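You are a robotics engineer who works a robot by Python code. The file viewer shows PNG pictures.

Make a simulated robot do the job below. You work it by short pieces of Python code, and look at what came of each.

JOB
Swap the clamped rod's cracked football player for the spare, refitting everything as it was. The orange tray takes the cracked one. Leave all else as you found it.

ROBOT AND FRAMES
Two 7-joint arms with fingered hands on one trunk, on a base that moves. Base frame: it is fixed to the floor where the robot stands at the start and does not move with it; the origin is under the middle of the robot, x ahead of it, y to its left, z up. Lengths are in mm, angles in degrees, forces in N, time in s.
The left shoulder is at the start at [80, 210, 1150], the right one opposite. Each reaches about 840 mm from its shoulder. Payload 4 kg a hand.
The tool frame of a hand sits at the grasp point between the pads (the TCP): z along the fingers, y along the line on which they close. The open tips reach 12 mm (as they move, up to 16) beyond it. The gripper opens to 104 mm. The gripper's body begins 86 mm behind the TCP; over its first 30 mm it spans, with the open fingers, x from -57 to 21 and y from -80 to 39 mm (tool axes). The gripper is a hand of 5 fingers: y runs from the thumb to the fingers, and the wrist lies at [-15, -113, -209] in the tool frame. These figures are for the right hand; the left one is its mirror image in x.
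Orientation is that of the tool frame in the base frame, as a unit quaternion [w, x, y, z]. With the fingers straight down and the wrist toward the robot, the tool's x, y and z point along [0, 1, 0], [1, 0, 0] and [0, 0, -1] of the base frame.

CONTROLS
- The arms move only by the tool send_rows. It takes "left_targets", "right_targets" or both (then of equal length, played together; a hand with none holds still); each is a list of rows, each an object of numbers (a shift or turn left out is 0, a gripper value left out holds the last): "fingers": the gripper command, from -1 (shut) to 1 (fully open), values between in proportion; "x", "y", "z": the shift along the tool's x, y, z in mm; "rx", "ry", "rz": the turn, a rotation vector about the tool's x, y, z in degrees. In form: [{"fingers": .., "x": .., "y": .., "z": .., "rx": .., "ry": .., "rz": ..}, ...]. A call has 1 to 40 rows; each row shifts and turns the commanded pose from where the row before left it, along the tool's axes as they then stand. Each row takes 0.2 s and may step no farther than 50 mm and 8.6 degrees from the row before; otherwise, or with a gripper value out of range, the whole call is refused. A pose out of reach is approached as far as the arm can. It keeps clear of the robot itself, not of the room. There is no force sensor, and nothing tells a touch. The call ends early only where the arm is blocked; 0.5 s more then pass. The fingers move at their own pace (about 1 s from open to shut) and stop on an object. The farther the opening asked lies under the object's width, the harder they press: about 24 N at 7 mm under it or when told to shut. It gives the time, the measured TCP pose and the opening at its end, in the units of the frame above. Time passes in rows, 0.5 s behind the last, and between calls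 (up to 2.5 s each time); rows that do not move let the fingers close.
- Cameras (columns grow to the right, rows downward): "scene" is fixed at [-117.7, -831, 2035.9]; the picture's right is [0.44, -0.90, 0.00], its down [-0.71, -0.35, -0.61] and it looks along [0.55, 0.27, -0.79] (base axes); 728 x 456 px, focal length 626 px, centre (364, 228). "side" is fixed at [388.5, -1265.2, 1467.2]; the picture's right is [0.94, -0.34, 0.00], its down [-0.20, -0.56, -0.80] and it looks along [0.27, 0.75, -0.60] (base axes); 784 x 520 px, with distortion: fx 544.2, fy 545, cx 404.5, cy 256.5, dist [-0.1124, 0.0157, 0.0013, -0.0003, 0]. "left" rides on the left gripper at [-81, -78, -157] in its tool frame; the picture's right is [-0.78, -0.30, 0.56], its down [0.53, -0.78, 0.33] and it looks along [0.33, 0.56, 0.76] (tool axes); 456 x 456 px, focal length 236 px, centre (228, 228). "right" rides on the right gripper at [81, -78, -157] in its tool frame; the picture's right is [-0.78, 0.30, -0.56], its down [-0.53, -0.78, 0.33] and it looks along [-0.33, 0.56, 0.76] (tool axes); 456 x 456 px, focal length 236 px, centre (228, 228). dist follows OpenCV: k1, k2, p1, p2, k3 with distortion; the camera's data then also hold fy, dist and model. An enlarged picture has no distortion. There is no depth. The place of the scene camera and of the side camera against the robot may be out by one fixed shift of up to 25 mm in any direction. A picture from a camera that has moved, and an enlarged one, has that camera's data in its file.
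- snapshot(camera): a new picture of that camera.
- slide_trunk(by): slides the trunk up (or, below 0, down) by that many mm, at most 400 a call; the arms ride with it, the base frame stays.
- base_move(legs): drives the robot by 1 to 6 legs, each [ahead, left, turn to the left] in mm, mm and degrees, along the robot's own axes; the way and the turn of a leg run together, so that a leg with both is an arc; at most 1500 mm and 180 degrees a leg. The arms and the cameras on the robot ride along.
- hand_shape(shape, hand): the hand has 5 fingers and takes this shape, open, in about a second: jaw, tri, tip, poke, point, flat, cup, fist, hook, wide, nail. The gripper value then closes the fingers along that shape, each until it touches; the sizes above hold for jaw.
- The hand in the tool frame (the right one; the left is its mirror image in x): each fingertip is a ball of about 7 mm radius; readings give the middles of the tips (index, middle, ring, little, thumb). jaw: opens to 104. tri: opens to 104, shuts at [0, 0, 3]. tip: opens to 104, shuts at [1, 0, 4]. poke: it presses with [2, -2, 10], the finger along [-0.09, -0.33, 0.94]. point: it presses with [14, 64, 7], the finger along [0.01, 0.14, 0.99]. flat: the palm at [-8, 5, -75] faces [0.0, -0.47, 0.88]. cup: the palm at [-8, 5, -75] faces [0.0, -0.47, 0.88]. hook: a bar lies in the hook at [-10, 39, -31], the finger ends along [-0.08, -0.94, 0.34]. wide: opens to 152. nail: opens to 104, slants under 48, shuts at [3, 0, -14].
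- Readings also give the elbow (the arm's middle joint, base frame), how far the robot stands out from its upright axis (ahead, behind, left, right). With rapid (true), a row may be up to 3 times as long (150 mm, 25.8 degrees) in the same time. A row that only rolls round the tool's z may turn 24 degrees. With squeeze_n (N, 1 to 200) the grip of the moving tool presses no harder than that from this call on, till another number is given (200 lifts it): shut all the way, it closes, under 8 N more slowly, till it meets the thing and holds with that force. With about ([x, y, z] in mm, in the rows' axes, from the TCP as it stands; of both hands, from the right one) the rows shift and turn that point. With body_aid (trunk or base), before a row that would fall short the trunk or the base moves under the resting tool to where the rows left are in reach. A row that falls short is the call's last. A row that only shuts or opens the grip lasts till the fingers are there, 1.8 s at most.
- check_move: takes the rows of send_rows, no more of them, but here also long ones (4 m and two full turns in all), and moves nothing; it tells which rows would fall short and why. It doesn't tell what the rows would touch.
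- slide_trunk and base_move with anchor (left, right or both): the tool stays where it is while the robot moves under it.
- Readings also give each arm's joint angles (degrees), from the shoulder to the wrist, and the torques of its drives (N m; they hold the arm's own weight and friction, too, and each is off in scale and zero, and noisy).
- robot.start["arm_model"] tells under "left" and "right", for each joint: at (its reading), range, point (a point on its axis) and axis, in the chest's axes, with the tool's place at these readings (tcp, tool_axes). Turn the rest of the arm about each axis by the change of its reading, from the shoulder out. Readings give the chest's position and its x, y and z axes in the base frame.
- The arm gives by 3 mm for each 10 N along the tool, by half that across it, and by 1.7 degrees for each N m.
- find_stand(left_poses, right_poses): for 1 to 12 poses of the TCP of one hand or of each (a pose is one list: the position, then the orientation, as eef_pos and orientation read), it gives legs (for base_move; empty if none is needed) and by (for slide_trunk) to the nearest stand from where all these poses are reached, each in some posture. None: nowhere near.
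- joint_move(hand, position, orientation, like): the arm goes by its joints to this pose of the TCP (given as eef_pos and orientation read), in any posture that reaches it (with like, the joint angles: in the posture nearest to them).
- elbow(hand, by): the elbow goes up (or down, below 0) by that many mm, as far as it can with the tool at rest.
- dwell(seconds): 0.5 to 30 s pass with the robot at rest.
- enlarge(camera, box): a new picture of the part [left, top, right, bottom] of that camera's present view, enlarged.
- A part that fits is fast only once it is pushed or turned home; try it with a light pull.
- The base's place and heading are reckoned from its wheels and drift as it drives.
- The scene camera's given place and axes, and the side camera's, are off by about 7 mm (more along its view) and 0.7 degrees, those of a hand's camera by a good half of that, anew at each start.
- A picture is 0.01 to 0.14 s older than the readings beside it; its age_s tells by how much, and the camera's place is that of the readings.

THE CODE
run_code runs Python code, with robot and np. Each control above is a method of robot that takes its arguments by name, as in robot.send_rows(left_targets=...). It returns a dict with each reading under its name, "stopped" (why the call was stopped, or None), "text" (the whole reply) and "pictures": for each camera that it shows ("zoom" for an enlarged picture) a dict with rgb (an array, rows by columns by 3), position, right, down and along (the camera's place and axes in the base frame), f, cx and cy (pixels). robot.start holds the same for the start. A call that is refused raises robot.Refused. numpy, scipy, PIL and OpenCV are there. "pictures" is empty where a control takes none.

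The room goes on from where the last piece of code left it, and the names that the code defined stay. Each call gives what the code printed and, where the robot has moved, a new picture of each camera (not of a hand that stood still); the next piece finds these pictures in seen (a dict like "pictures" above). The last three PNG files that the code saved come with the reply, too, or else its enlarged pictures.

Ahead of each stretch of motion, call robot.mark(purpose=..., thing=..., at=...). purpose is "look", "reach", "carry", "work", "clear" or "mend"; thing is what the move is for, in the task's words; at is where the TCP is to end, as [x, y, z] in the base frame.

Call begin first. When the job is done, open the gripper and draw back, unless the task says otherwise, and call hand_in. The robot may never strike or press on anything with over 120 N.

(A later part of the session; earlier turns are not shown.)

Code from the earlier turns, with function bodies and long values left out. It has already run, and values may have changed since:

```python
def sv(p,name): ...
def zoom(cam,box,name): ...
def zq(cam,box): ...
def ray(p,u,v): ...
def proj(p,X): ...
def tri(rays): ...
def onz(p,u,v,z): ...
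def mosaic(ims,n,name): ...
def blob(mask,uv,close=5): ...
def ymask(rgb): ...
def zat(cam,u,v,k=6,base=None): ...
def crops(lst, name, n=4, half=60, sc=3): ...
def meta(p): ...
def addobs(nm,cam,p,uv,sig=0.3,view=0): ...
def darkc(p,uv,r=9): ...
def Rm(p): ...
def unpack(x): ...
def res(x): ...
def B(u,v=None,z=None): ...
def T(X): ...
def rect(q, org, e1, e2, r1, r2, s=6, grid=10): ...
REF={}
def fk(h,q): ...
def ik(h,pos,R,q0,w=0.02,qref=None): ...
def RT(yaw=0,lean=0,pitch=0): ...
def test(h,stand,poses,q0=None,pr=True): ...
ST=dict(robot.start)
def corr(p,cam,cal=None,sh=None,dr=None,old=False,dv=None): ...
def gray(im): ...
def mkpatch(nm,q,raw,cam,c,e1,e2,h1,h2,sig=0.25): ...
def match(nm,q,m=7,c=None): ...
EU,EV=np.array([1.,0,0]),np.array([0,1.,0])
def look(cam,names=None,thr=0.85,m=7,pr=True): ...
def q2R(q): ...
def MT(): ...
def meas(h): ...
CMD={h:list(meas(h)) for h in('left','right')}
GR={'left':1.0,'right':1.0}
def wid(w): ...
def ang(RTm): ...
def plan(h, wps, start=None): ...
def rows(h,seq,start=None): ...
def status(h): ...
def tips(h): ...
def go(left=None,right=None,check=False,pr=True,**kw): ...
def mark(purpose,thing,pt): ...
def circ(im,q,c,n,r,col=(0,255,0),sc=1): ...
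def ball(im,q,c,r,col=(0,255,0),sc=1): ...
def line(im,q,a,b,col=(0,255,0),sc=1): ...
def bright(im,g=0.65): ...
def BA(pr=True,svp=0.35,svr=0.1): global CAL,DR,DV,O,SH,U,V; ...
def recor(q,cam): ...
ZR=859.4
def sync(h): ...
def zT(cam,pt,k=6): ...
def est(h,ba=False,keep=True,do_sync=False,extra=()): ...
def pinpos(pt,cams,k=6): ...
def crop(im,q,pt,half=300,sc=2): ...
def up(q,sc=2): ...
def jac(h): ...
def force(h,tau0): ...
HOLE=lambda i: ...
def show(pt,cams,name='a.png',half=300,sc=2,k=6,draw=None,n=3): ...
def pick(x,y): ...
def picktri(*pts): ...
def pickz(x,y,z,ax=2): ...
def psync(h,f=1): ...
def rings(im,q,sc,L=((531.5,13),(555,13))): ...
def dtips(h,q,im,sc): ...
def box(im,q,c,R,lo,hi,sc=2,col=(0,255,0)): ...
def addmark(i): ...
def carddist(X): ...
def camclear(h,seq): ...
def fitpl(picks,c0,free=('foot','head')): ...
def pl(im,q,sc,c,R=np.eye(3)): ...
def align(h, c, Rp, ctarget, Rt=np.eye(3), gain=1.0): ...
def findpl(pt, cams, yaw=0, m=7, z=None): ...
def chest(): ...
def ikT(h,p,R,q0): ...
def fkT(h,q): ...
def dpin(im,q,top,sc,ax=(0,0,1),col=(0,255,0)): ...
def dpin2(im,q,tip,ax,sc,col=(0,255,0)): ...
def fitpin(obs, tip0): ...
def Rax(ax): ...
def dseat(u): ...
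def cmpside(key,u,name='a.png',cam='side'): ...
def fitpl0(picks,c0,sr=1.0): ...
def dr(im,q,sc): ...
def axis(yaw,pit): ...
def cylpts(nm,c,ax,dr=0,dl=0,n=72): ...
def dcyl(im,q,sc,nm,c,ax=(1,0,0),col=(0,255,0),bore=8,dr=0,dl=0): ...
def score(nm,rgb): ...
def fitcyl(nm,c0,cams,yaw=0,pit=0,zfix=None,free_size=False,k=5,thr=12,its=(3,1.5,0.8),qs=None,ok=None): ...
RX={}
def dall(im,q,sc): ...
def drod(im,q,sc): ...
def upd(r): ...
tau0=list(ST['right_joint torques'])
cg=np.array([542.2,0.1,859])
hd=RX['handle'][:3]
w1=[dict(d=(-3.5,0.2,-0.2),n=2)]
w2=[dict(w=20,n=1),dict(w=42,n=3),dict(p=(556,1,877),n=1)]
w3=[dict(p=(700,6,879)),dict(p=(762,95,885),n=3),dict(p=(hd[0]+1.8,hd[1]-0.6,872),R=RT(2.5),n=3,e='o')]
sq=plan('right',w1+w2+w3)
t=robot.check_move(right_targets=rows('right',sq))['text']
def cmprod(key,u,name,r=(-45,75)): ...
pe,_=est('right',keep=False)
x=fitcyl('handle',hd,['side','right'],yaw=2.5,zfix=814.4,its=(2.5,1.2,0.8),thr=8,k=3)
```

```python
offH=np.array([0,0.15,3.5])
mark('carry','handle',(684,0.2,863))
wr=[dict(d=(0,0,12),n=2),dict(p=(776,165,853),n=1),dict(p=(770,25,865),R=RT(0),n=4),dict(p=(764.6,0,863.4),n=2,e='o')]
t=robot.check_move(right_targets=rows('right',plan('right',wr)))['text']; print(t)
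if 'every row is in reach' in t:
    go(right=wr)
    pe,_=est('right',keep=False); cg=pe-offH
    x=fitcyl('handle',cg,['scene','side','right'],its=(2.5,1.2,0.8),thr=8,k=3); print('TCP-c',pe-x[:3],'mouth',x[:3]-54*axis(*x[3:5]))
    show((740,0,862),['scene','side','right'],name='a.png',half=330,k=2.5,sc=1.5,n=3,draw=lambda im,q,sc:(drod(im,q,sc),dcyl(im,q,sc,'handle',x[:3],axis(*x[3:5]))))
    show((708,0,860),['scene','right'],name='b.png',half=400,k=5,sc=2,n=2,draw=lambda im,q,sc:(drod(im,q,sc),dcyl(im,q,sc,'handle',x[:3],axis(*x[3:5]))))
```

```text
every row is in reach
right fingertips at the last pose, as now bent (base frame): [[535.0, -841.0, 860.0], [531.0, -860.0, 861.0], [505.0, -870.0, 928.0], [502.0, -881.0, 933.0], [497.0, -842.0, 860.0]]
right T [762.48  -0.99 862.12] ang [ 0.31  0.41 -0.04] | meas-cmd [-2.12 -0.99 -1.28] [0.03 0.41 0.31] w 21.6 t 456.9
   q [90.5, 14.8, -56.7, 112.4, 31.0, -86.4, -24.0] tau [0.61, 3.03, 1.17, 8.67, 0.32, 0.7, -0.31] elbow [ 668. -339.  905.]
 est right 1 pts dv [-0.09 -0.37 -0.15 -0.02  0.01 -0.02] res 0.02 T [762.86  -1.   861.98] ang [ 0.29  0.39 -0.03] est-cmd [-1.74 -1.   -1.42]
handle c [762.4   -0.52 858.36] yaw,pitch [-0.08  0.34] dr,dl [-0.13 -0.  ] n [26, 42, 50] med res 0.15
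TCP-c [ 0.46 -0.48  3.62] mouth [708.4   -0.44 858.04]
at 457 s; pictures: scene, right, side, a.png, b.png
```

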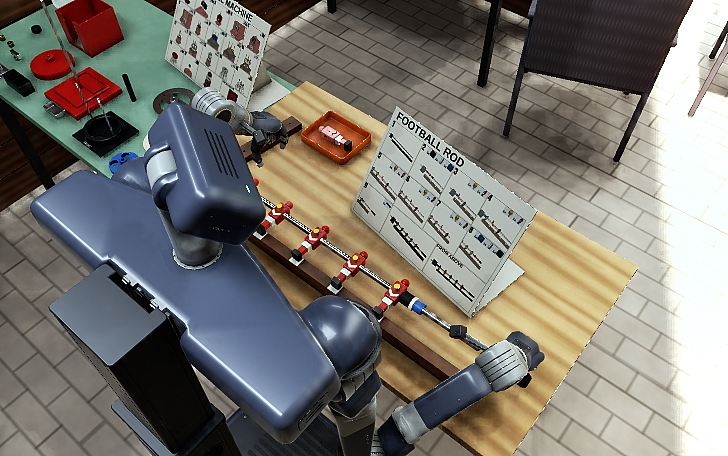

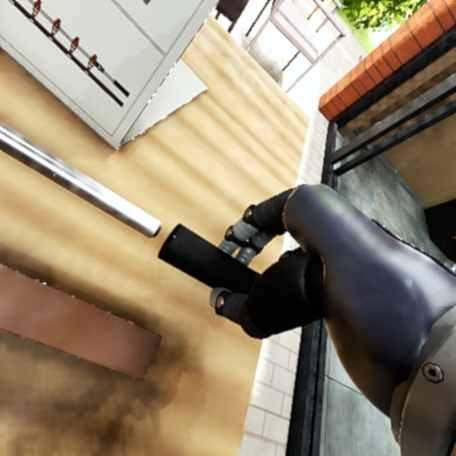

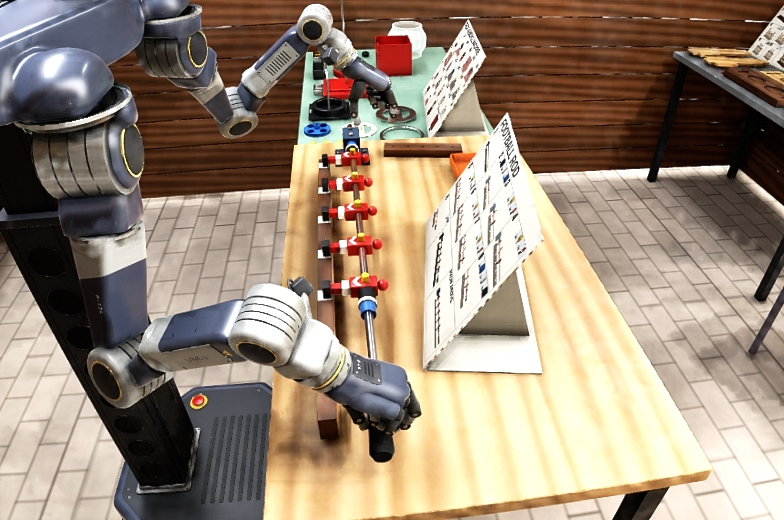

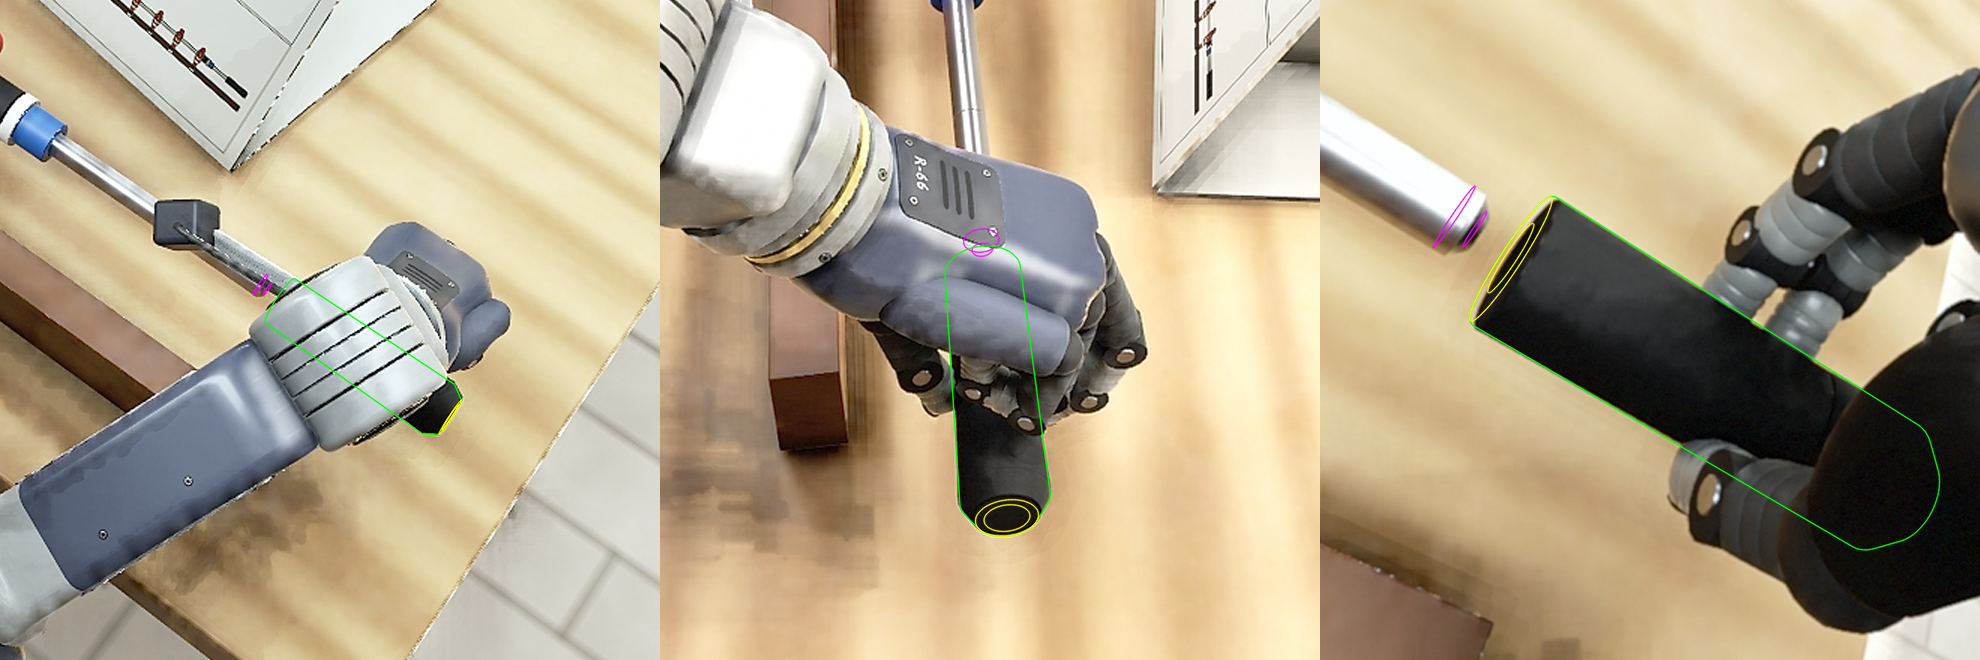

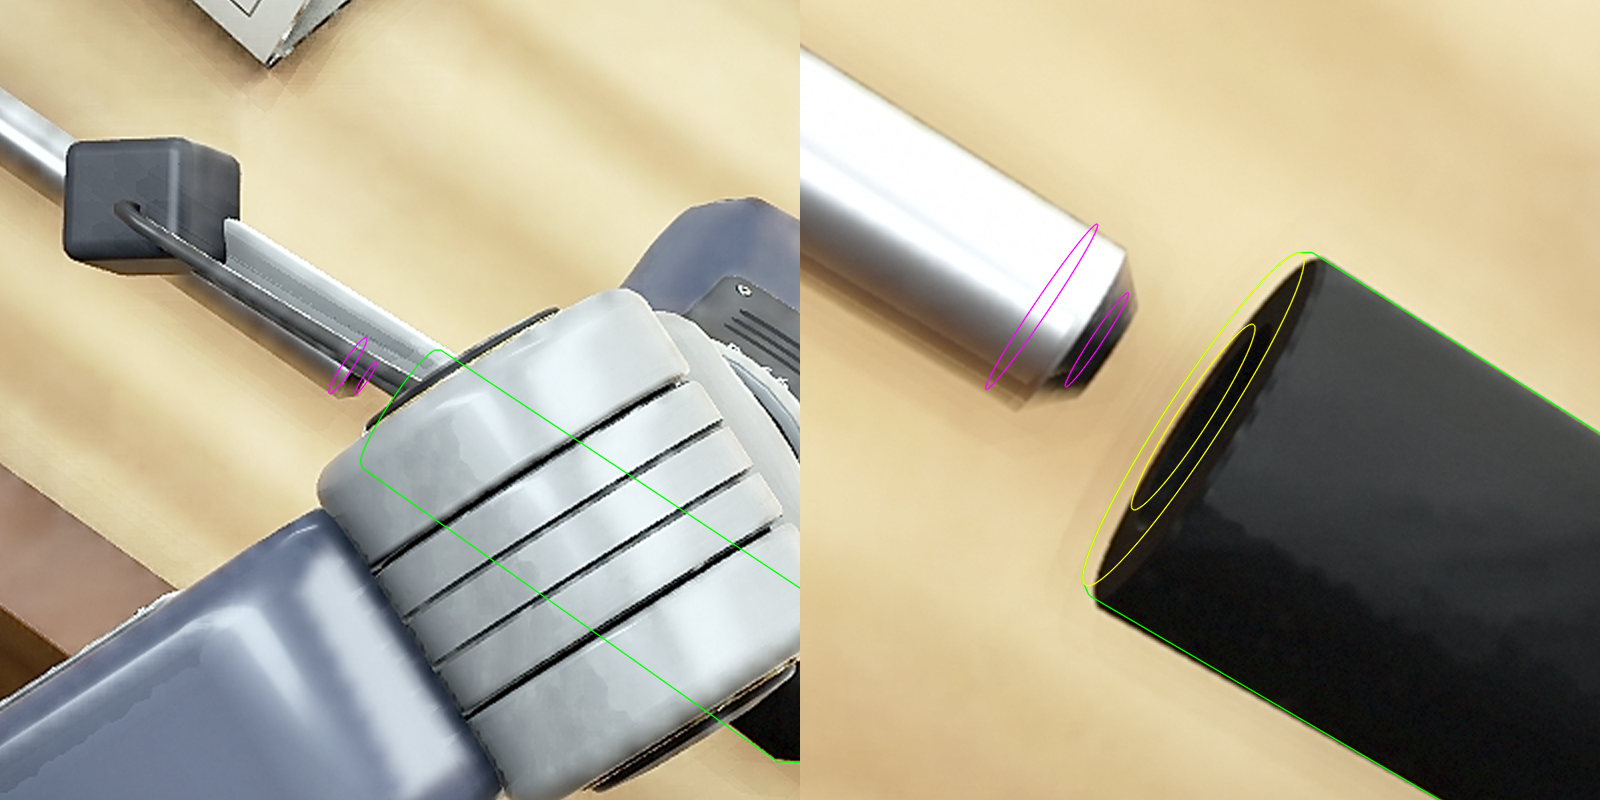

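```python
tau0=list(ST['right_joint torques'])
go(right=[dict(d=(-6,0.9,1.2),n=2),dict(d=(-12,0.1,0),n=4),dict(d=(-12,0,0),n=3)])
F=MT().T@force('right',tau0); print('F',F,T(CMD['right'][0]))
pe,_=est('right',keep=False); cg=pe-offH; print(np.array(ST['right_fingertips']))
x=fitcyl('handle',cg,['scene','side','right'],its=(2.5,1.2,0.8),thr=8,k=3); print('TCP-c',pe-x[:3],'mouth',x[:3]-54*axis(*x[3:5]))
show(cg+[-15,0,0],['scene','side','right'],name='a.png',half=330,k=2.5,sc=1.5,n=3,draw=lambda im,q,sc:(drod(im,q,sc),dcyl(im,q,sc,'handle',x[:3],axis(*x[3:5]))))
```

```text
right T [732.23  -0.67 863.62] ang [ 0.31  0.25 -0.05] | meas-cmd [-2.37 -1.67 -0.98] [0.05 0.25 0.31] w 20.7 t 458.9
   q [89.1, 10.3, -58.6, 116.0, 25.9, -87.0, -22.0] tau [-0.27, 1.84, 0.62, 9.81, 0.54, 0.45, -0.23] elbow [ 642. -337.  901.]
F [ 1.83 -1.84  1.86] [734.6   1.  864.6]
 est right 1 pts dv [-0.07  0.06 -0.07 -0.    0.01  0.01] res 0.01 T [732.2   -0.75 863.55] ang [ 0.31  0.25 -0.05] est-cmd [-2.4  -1.75 -1.05]
[[  7.5  18.4   4.2]
 [ -6.8  18.4   3.8]
 [-25.6  -5.9 -65.1]
 [-37.1  -4.  -70.3]
 [  0.  -18.5   3.2]]
handle c [732.96   1.19 859.68] yaw,pitch [-0.37  1.63] dr,dl [-0.38 -0.01] n [29, 37, 47] med res 0.16
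TCP-c [-0.76 -1.94  3.86] mouth [678.98   1.54 858.15]
at 459 s; pictures: scene, right, side, a.png
```

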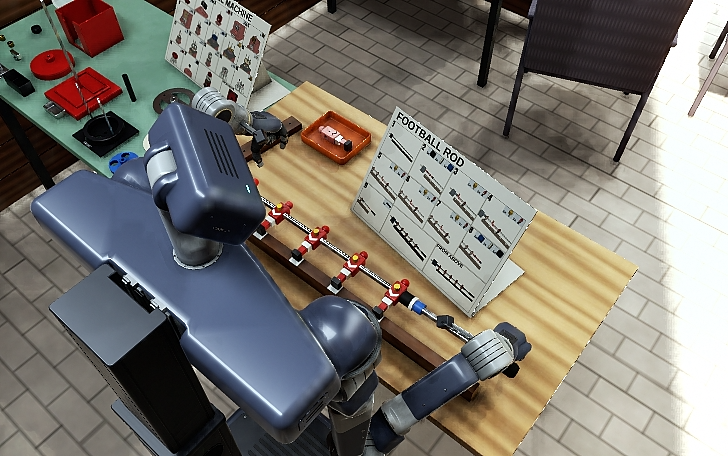

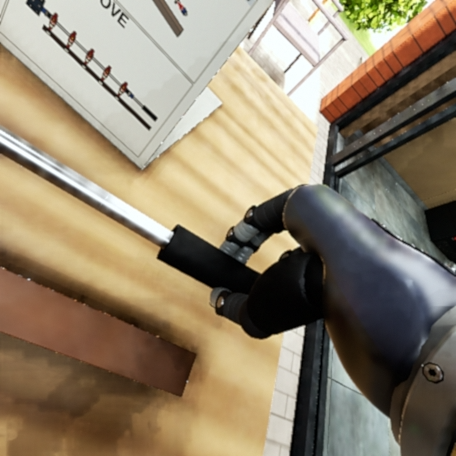

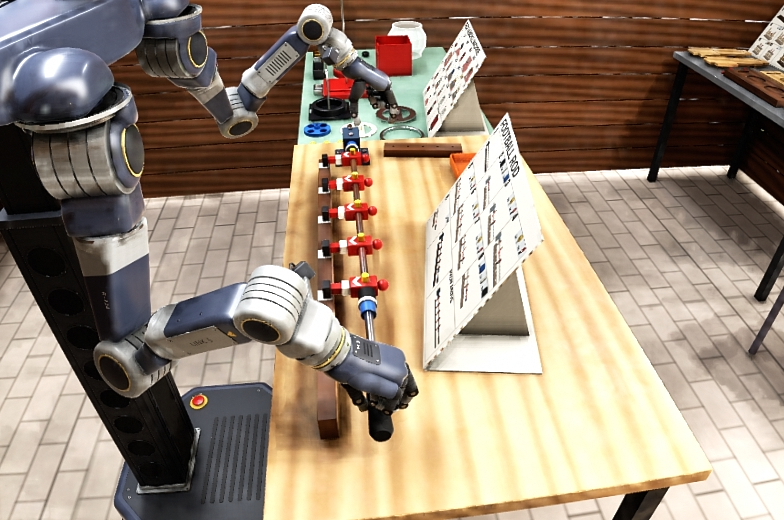

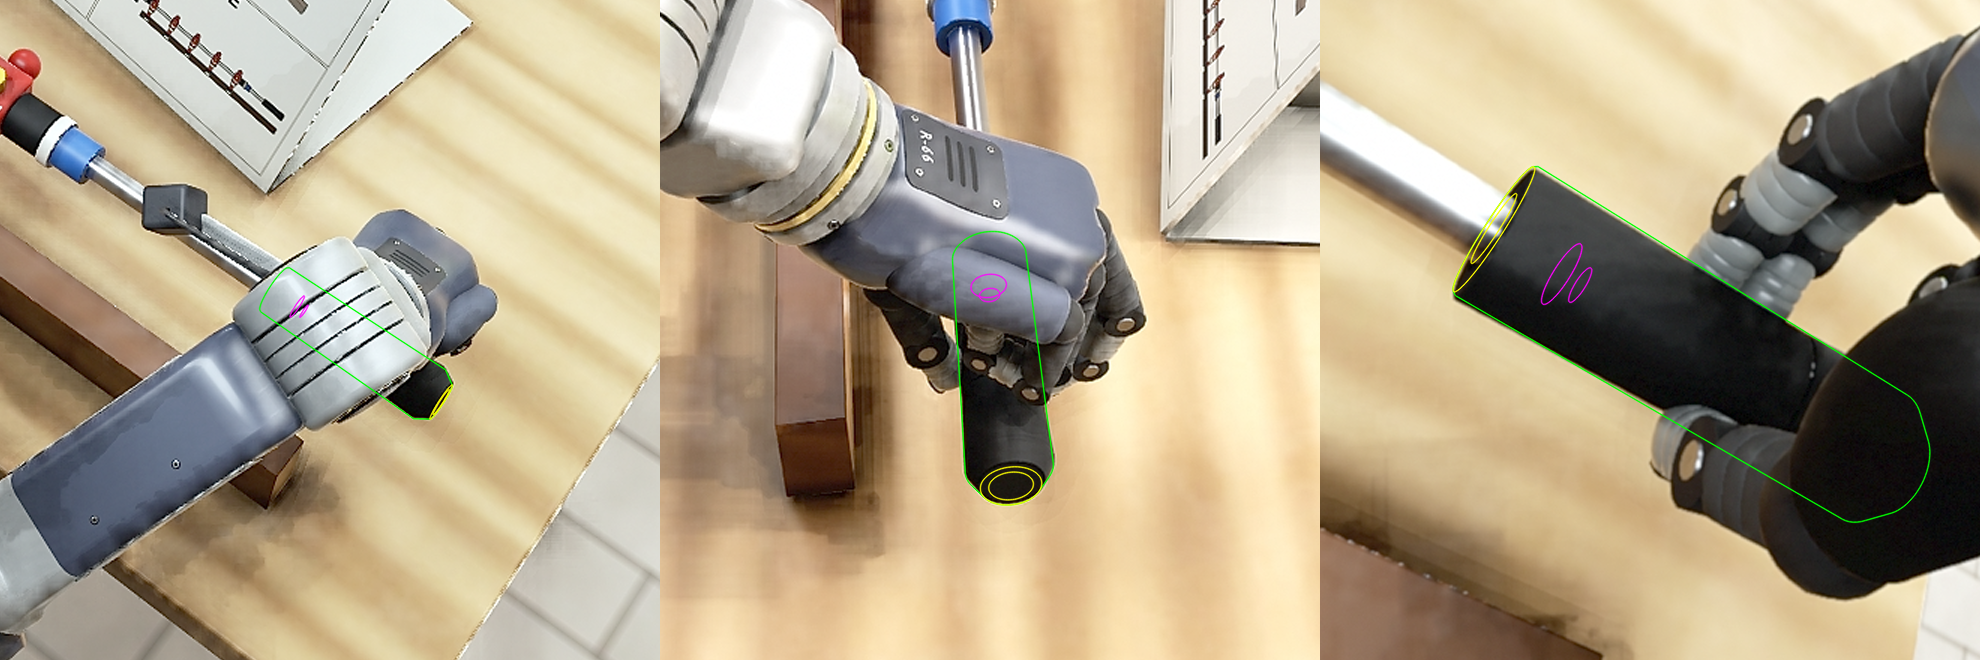

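```python
tau0=list(ST['right_joint torques'])
mark('work','handle',(683,0.2,863))
go(right=[dict(d=(-42,-0.4,-0.2),n=7)])
F=MT().T@force('right',tau0); print('F',F,T(CMD['right'][0]))
pe,_=est('right',keep=False); cg=pe-offH; print(np.array(ST['right_fingertips']))
x=fitcyl('handle',cg,['scene','side','right'],its=(2.5,1.2,0.8),thr=8,k=3); print('TCP-c',pe-x[:3],'mouth',x[:3]-54*axis(*x[3:5]))
def dline(im,q,sc): circ(im,q,(630,0.1,ZR),(1,0,0),7,(255,0,255),sc)
show((636,0,860),['scene','side','right'],name='a.png',half=330,k=5,sc=2,n=3,draw=dline)
```

```text
right T [692.79   0.82 862.82] ang [0.22 0.23 0.11] | meas-cmd [ 0.19  0.22 -1.58] [-0.11  0.23  0.22] w 20.6 t 460.6
   q [86.8, 2.9, -61.0, 120.2, 17.7, -87.2, -20.7] tau [-1.26, -0.17, -0.11, 11.0, 1.06, 0.46, -0.17] elbow [ 607. -340.  898.]
F [ 0.81 -2.56  1.99] [692.6   0.6 864.4]
 est right 4 pts dv [-0.31  1.23  0.28  0.   -0.01  0.12] res 0.06 T [691.72   0.29 863.09] ang [0.34 0.24 0.1 ] est-cmd [-0.88 -0.31 -1.31]
[[  7.5  18.4   4.2]
 [ -6.8  18.4   3.8]
 [-25.6  -5.9 -65.1]
 [-37.1  -4.  -70.3]
 [ -1.2 -19.2   2.5]]
handle c [692.92   0.18 859.07] yaw,pitch [ 0.21 -0.47] dr,dl [-0.25 -0.01] n [27, 43, 57] med res 0.15
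TCP-c [-1.2   0.11  4.02] mouth [638.92  -0.03 859.51]
at 461 s; pictures: scene, right, side, a.png
```

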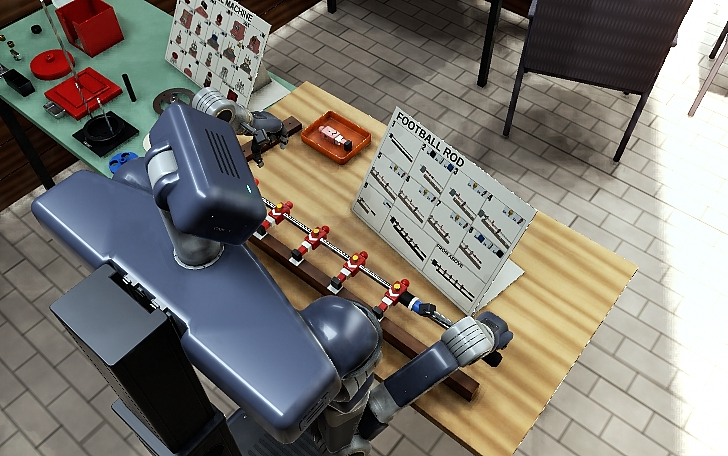

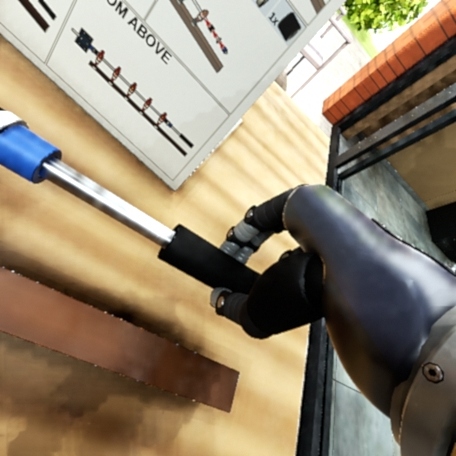

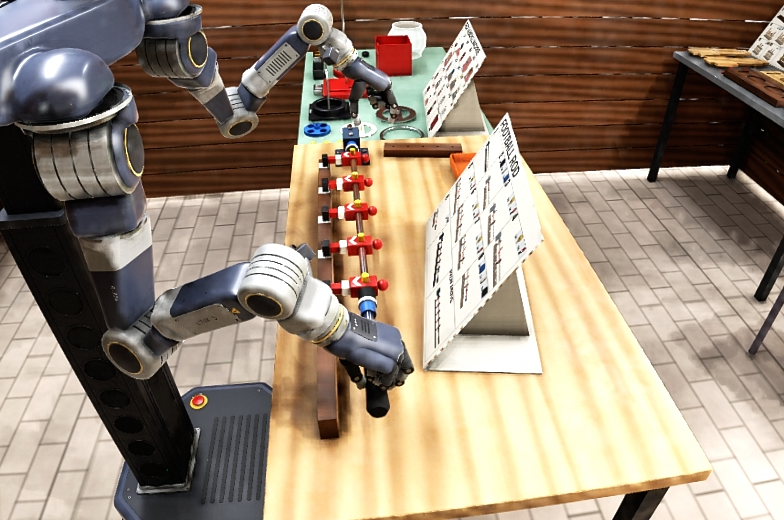

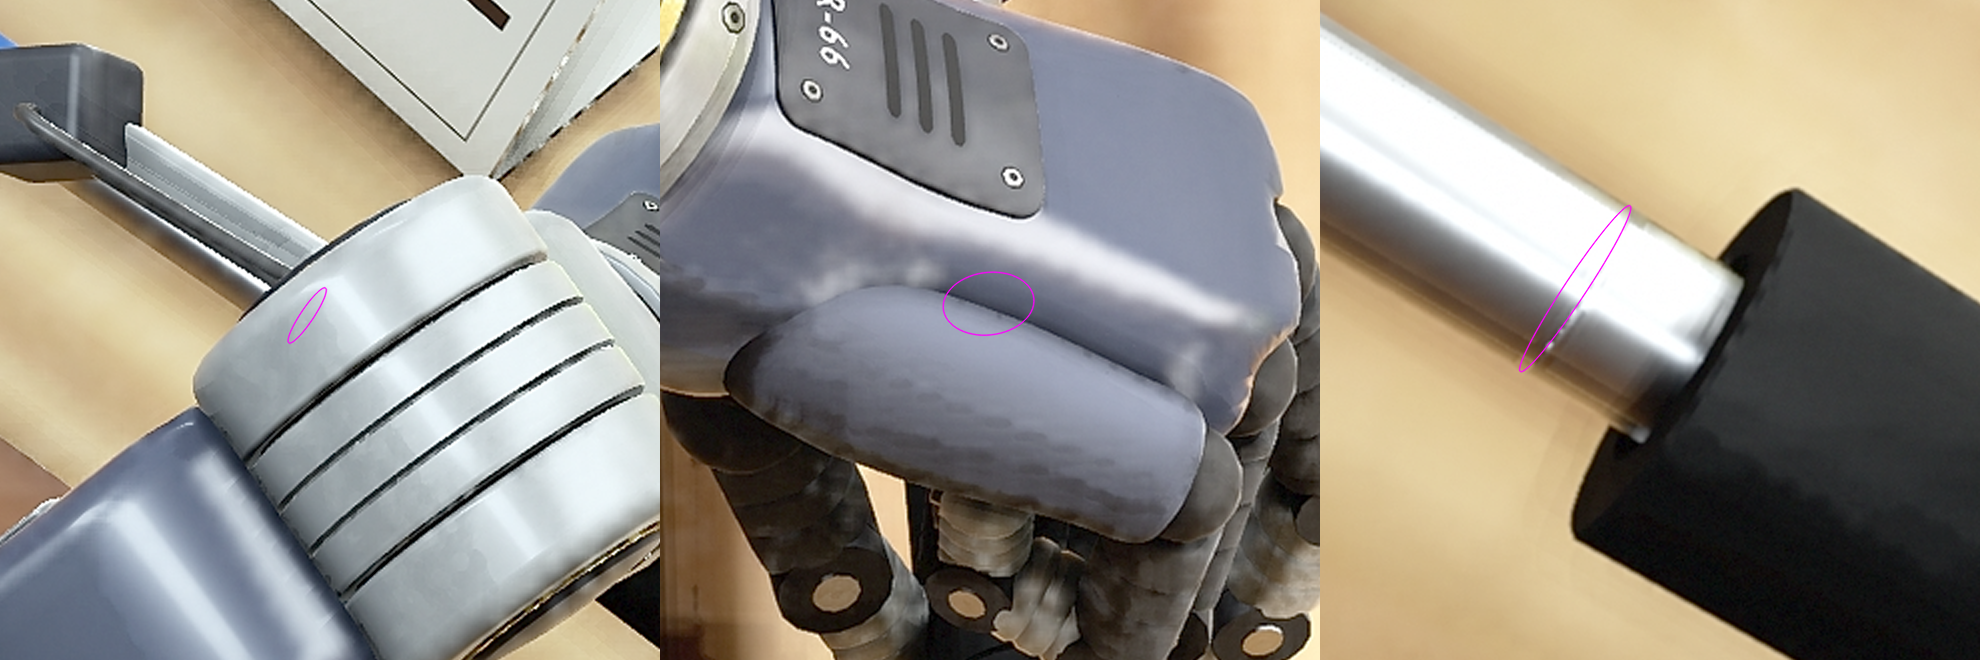

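```python
tau1=list(ST['right_joint torques'])
go(right=[dict(d=(-12,0,0),n=5)])
F=MT().T@force('right',tau1); print('F',F,T(CMD['right'][0]))
pe,_=est('right',keep=False); cg=pe-offH; print(np.array(ST['right_fingertips']))
x=fitcyl('handle',cg,['scene','side','right'],its=(2.5,1.2,0.8),thr=8,k=3); print('TCP-c',pe-x[:3],'mouth',x[:3]-54*axis(*x[3:5]))
x0=fitcyl('handle',(684,0.1,859.3),None,qs=[recor(REF['h',c],c) for c in('scene','side')],its=(2.5,1.2,0.8),thr=8); print('orig mouth',x0[:3]-54*axis(*x0[3:5]))
show((632,0,860),['right'],name='a.png',half=400,k=6,sc=2,n=1,draw=dline)
```

```text
right T [684.54   0.56 862.32] ang [-0.1   0.07  0.09] | meas-cmd [ 3.94 -0.04 -2.08] [-0.09  0.07 -0.1 ] w 20.6 t 461.9
   q [85.8, 1.0, -61.5, 121.1, 15.1, -87.0, -20.2] tau [-3.92, -2.52, -1.59, 10.94, 2.19, -0.01, -0.09] elbow [ 597. -342.  901.]
F [ 1.08 -5.15 -0.94] [680.6   0.6 864.4]
 est right 5 pts dv [-0.02  0.67  0.95  0.   -0.06  0.04] res 0.05 T [683.9    0.42 863.23] ang [-0.06  0.09  0.04] est-cmd [ 3.3  -0.18 -1.17]
[[  7.5  18.5   4.2]
 [ -8.6  17.6   4. ]
 [-25.6  -5.9 -65.1]
 [-37.1  -4.  -70.3]
 [ -1.2 -19.2   2.5]]
handle c [684.89   0.41 859.07] yaw,pitch [ 0.05 -0.17] dr,dl [-0.14 -0.  ] n [26, 43, 56] med res 0.18
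TCP-c [-0.98  0.02  4.16] mouth [630.89   0.36 859.23]
handle c [684.4    0.26 858.98] yaw,pitch [ 0.3  -1.18] dr,dl [-0.17  0.  ] n [94, 91] med res 0.15
orig mouth [630.42  -0.02 860.09]
at 462 s; pictures: scene, right, side, a.png
```

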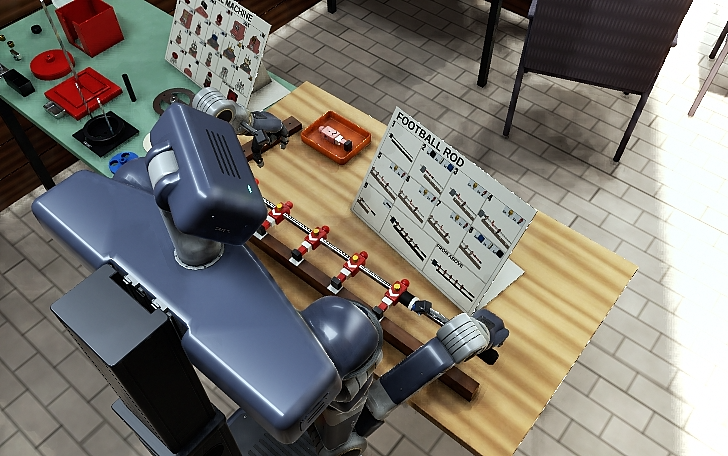

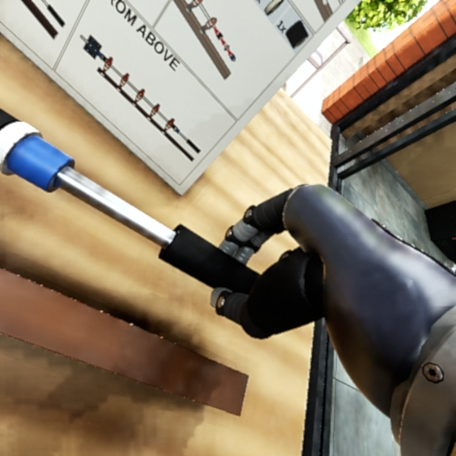

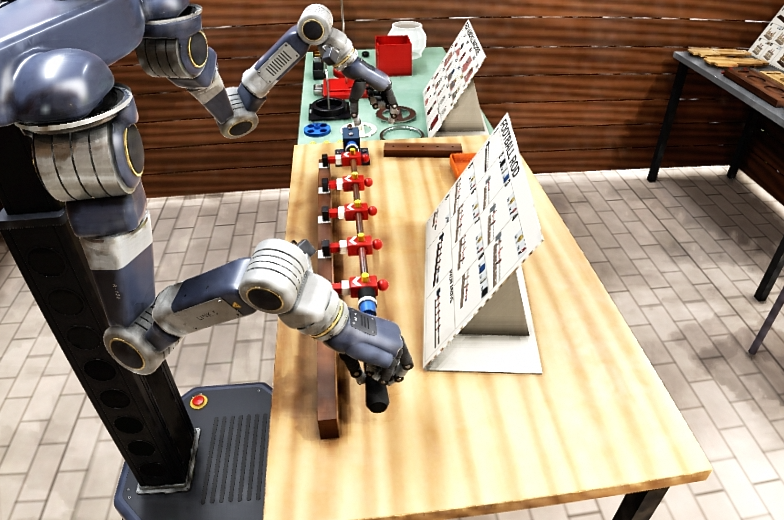

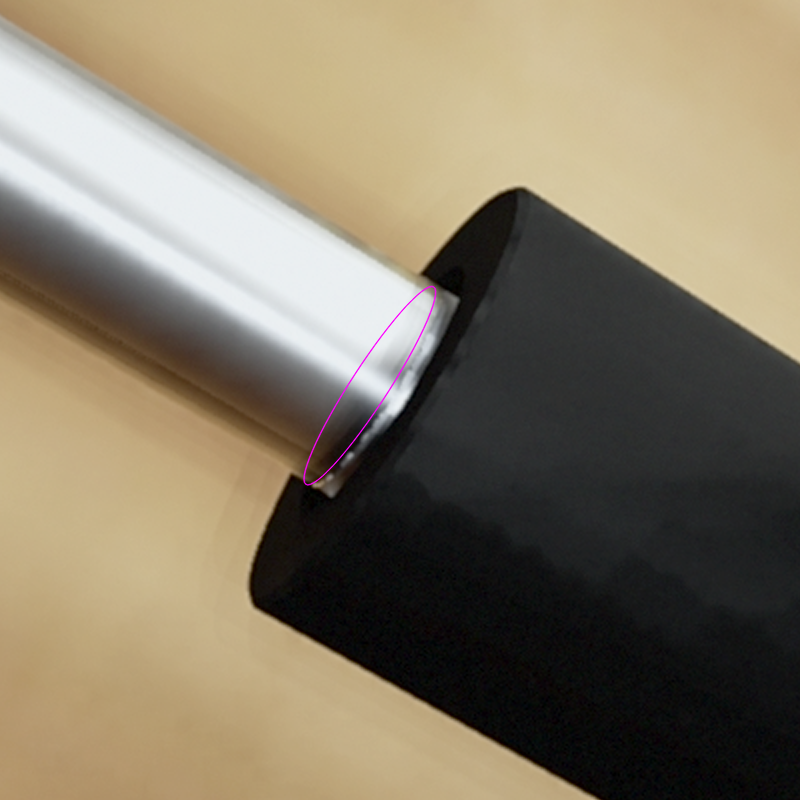

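```python
go(right=[dict(d=(-4,0,0),n=3)])
pe,_=est('right',keep=False); cg=pe-offH; print(np.array(ST['right_fingertips']))
x=fitcyl('handle',(684.5,0.1,859.2),['scene','side','right'],its=(2.5,1.2,0.8),thr=8,k=3); print('TCP-c',pe-x[:3],'mouth',x[:3]-54*axis(*x[3:5]))
show((632,0,860),['right'],name='a.png',half=400,k=6,sc=2,n=1,draw=dline)
def cmph(name):
    ims=[rect(q,(0,0,ZR),EU,EV,(700,760),(-25,25),10,5) for q in (recor(REF['h','side'],'side'),zT('side',(725,0,860),6))]
    mosaic(ims,2,name)
cmph('b.png')
```

```text
right T [684.01   0.64 862.32] ang [-0.43 -0.16 -0.02] | meas-cmd [ 7.41  0.04 -2.08] [ 0.02 -0.16 -0.43] w 20.6 t 462.7
   q [85.5, 0.4, -61.6, 121.3, 14.2, -86.8, -20.1] tau [-6.43, -3.62, -3.05, 9.91, 3.17, -0.24, 0.11] elbow [ 595. -340.  899.]
 est right 5 pts dv [-0.06  0.8   0.71 -0.06 -0.03  0.09] res 0.05 T [683.3    0.45 863.03] ang [-0.33 -0.22 -0.06] est-cmd [ 6.7  -0.15 -1.37]
[[  7.5  18.5   4.2]
 [ -8.6  17.6   4. ]
 [-25.6  -5.9 -65.1]
 [-37.1  -4.  -70.3]
 [ -1.2 -19.2   2.5]]
handle c [684.77   0.56 858.6 ] yaw,pitch [-0.07  0.27] dr,dl [-0.1 -0. ] n [30, 50, 57] med res 0.19
TCP-c [-1.47 -0.11  4.43] mouth [630.77   0.63 858.34]
at 463 s; pictures: scene, side, a.png, b.png
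```

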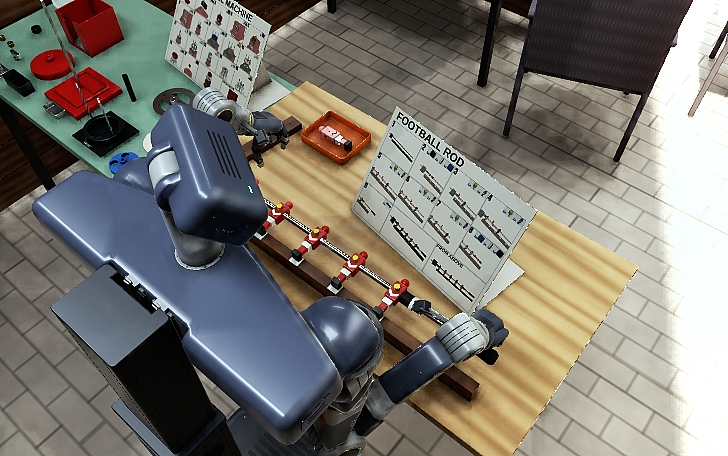

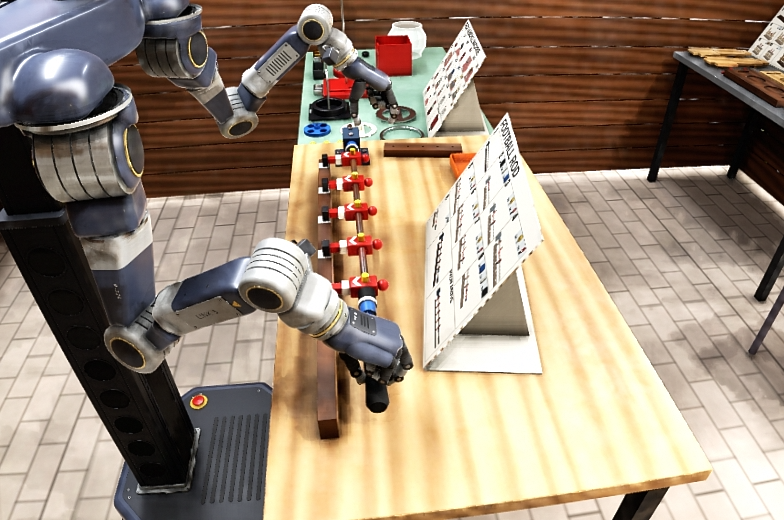

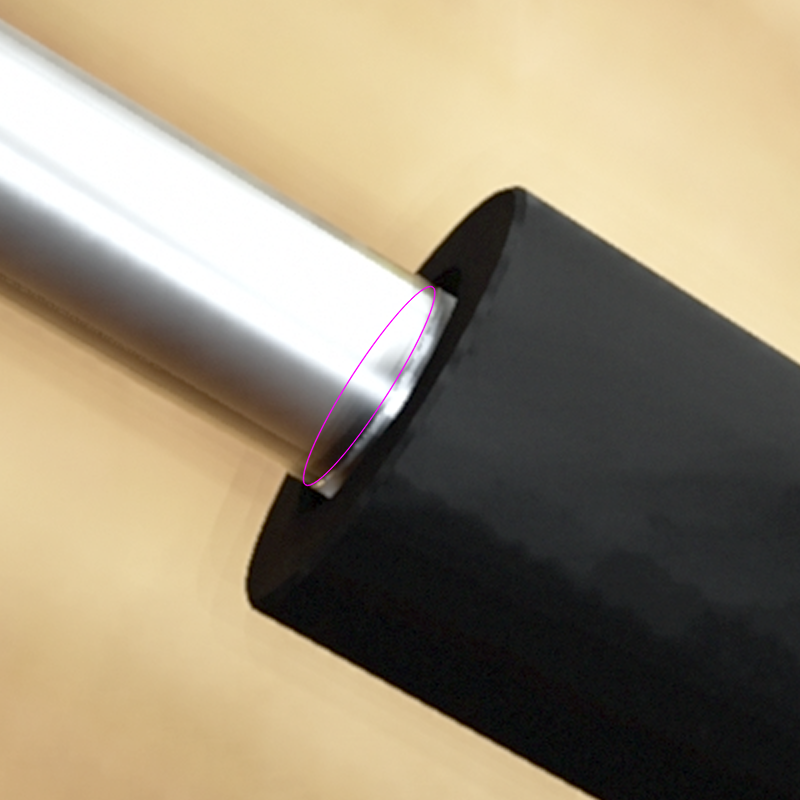

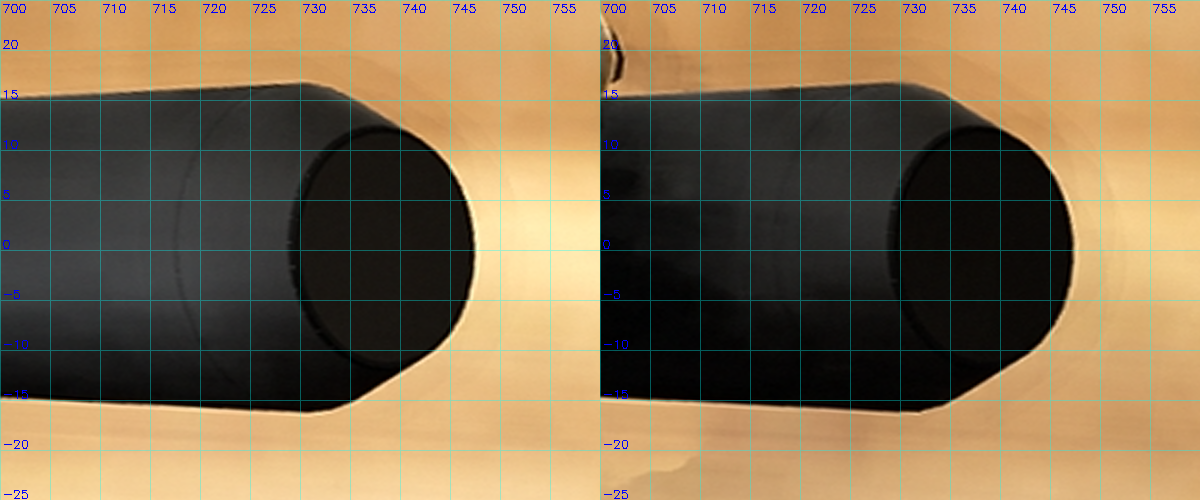

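```python
go(right=[dict(d=(9,0,-0.8),n=3),dict(d=(2.3,0,0),n=2)])
pe,_=est('right',keep=False)
x=fitcyl('handle',(684.5,0.1,859.2),['scene','side','right'],its=(2.5,1.2,0.8),thr=8,k=3); print('mouth',x[:3]-54*axis(*x[3:5]))
cmph('b.png')
w1=[dict(d=(-1.8,0,0),w=20,n=1),dict(w=52,n=4)]
w2=[dict(p=(694,3,882),n=1),dict(p=(760,20,905),n=2),dict(p=(850,20,965),R=RT(-10),w=70,n=4,e='o')]
sq=plan('right',w1+w2); print(camclear('right',sq)); print(robot.check_move(right_targets=rows('right',sq))['text'])
```

```text
right T [685.94   0.27 862.02] ang [0.47 0.23 0.11] | meas-cmd [-1.96 -0.33 -1.58] [-0.11  0.23  0.47] w 20.6 t 463.8
   q [85.9, 1.6, -60.9, 120.6, 16.5, -87.1, -20.8] tau [-0.51, 0.63, 0.76, 9.57, 0.48, 0.46, -0.2] elbow [ 599. -338.  897.]
 est right 5 pts dv [-0.93 -0.89  0.38 -0.03 -0.02 -0.01] res 0.08 T [687.02  -0.44 862.39] ang [0.46 0.21 0.08] est-cmd [-0.88 -1.04 -1.21]
handle c [684.83   0.41 859.02] yaw,pitch [ 0.08 -0.11] dr,dl [-0.12  0.  ] n [28, 47, 57] med res 0.21
mouth [630.83   0.34 859.12]
[ 89.  89.  89.  89.  89.  98. 114. 134. 159. 185. 211. 224.]
every row is in reach
right fingertips at the last pose, as now bent (base frame): [[536.0, -933.0, 961.0], [529.0, -949.0, 961.0], [501.0, -955.0, 1030.0], [497.0, -966.0, 1035.0], [499.0, -926.0, 962.0]]
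at 464 s; pictures: scene, side, b.png
```

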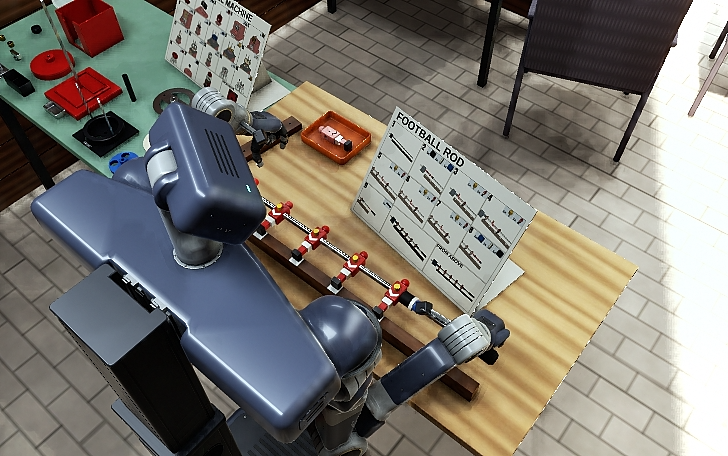

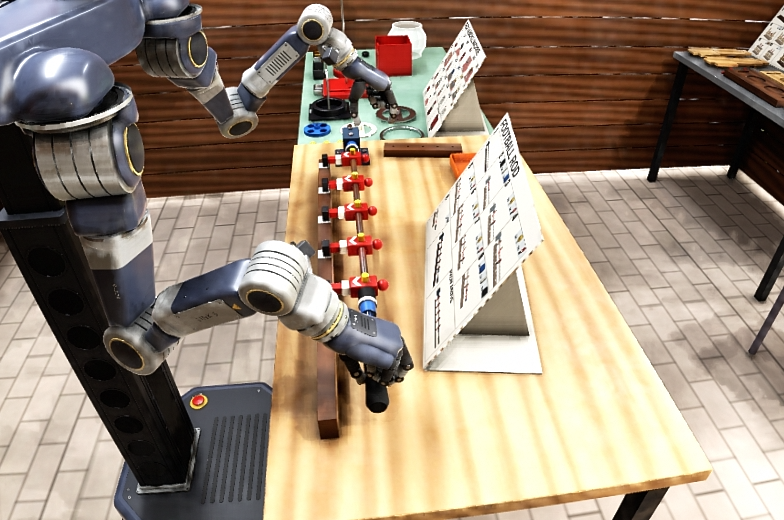

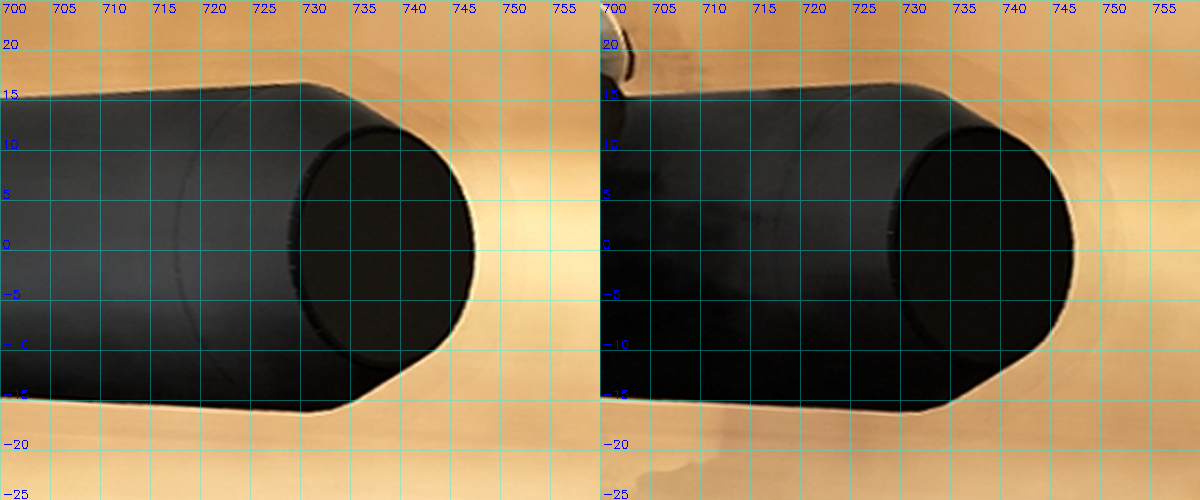

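```python
go(right=[dict(d=(2.2,0,0),n=2)])
pe,_=est('right',keep=False)
x=fitcyl('handle',(684.5,0.1,859.2),['scene','side','right'],its=(2.5,1.2,0.8),thr=8,k=3); print('mouth',x[:3]-54*axis(*x[3:5]))
cmph('b.png')
```

```text
right T [685.29   0.42 861.52] ang [0.63 0.39 0.12] | meas-cmd [-4.81 -0.18 -2.08] [-0.13  0.39  0.63] w 20.6 t 464.5
   q [85.9, 2.1, -60.7, 120.3, 17.2, -87.1, -20.8] tau [1.92, 2.52, 1.49, 9.66, -0.22, 0.68, -0.36] elbow [ 603. -338.  900.]
 est right 5 pts dv [-0.6   0.74 -0.58 -0.    0.03  0.04] res 0.05 T [684.72  -0.32 860.95] ang [0.67 0.39 0.15] est-cmd [-5.38 -0.92 -2.65]
handle c [684.69   0.34 859.14] yaw,pitch [ 0.04 -0.05] dr,dl [-0.02 -0.  ] n [28, 47, 57] med res 0.26
mouth [630.69   0.3  859.19]
at 465 s; pictures: scene, side, b.png
```

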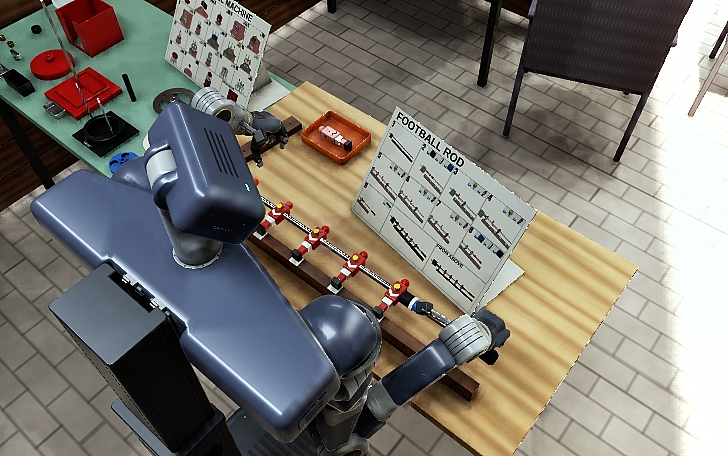

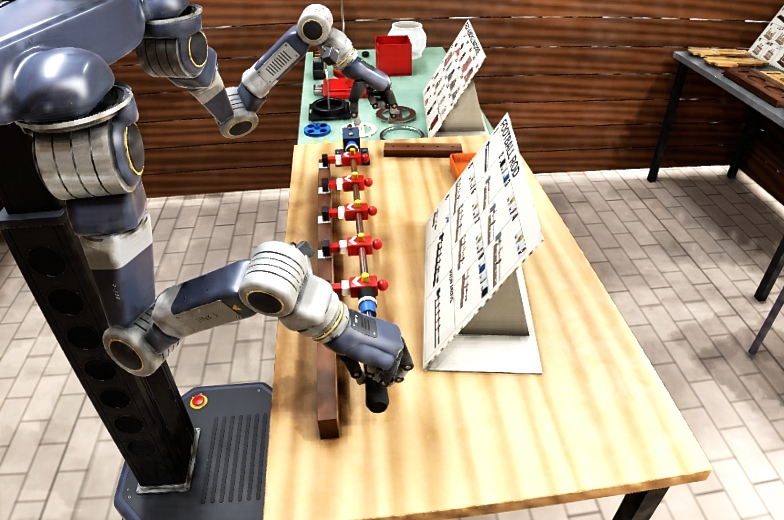

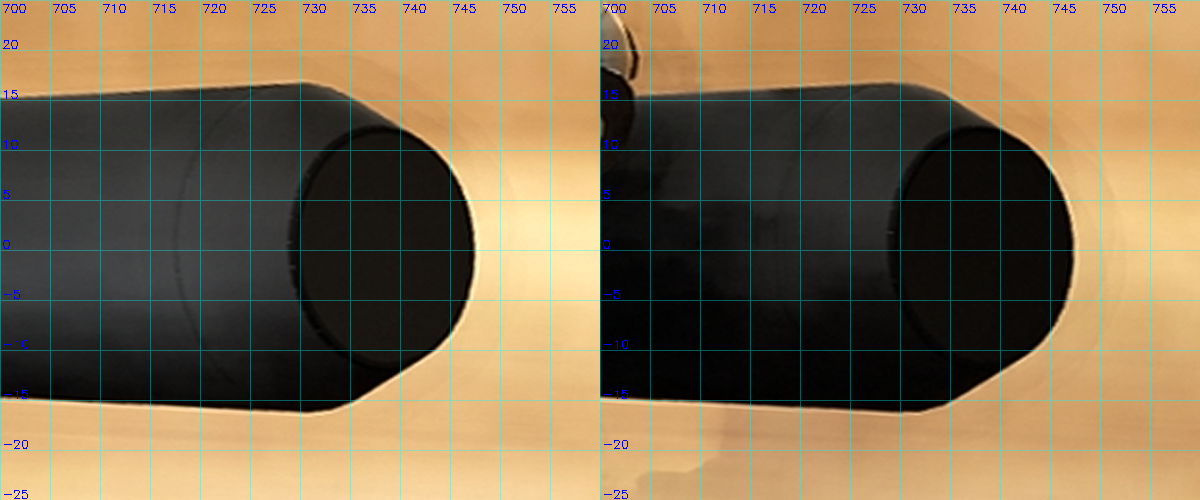

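```python
w1=[dict(d=(-2.6,0,0),w=20,n=1),dict(w=54,n=4)]
w2=[dict(p=(696,0.6,884),n=1),dict(p=(760,0.6,912),n=2),dict(p=(875,-70,980),R=RT(-12),w=80,n=5,e='o')]
t=robot.check_move(right_targets=rows('right',plan('right',w1+w2)))['text']; print(t)
if 'every row is in reach' in t:
    mark('clear','handle',(875,-70,980))
    go(right=w1+w2)
    for u in (240,360,480): findpl((u,0,859),['scene','side'])
    x=fitcyl('handle',(684.5,0.1,859.2),['scene','side'],its=(2.5,1.2,0.8),thr=8,k=3)
    ims=[]
    for key,u in (('p3',240),('p4',360),('p5',480)):
        ims+= [rect(q,(u,0,0),(0,1,0),(0,0,1),(-40,42),(835,895),7,5) for q in(recor(REF[key,'side'],'side'),zT('side',(u,0,872),6))]
    mosaic(ims,2,'a.png')
    ims=[rect(q,(0,0,ZR),EU,EV,(610,750),(-25,25),6,10) for q in (recor(REF['h','scene'],'scene'),zT('scene',(684,0,860),5))]
    mosaic(ims,2,'b.png')
    show((-20,290,815),['scene','left'],name='c.png',half=400,k=3,sc=2,n=2)
```

```text
every row is in reach
right fingertips at the last pose, as now bent (base frame): [[442.0, -938.0, 976.0], [436.0, -953.0, 976.0], [407.0, -959.0, 1045.0], [402.0, -970.0, 1050.0], [405.0, -930.0, 977.0]]
right T [874.52 -70.41 977.42] ang [-11.94   0.51  -0.05] | meas-cmd [-0.48 -0.41 -2.58] [0.16 0.49 0.06] w 80.4 t 468.6
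   q [94.6, 37.8, -38.9, 112.8, 49.4, -102.9, -14.8] tau [0.16, 7.23, 1.85, 6.13, 0.14, 0.65, -0.26] elbow [ 773. -353.  954.]
  scene 0.99 [239.9    0.28 859.  ]
  side 0.99 [239.94   0.38 859.  ]
  tri [239.83   0.36 858.91] [0.03 0.03]
  scene 0.99 [360.05   0.42 859.  ]
  side 0.98 [359.95   0.47 859.  ]
  tri [360.03   0.44 859.03] [0.04 0.04]
  scene 0.99 [480.16   0.57 859.  ]
  side 0.96 [480.19   0.63 859.  ]
  tri [480.13   0.62 858.93] [0.02 0.02]
handle c [684.36   0.4  858.69] yaw,pitch [ 0.34 -1.33] dr,dl [-0.33  0.  ] n [78, 83] med res 0.13
at 469 s; pictures: scene, right, side, a.png, b.png, c.png
```

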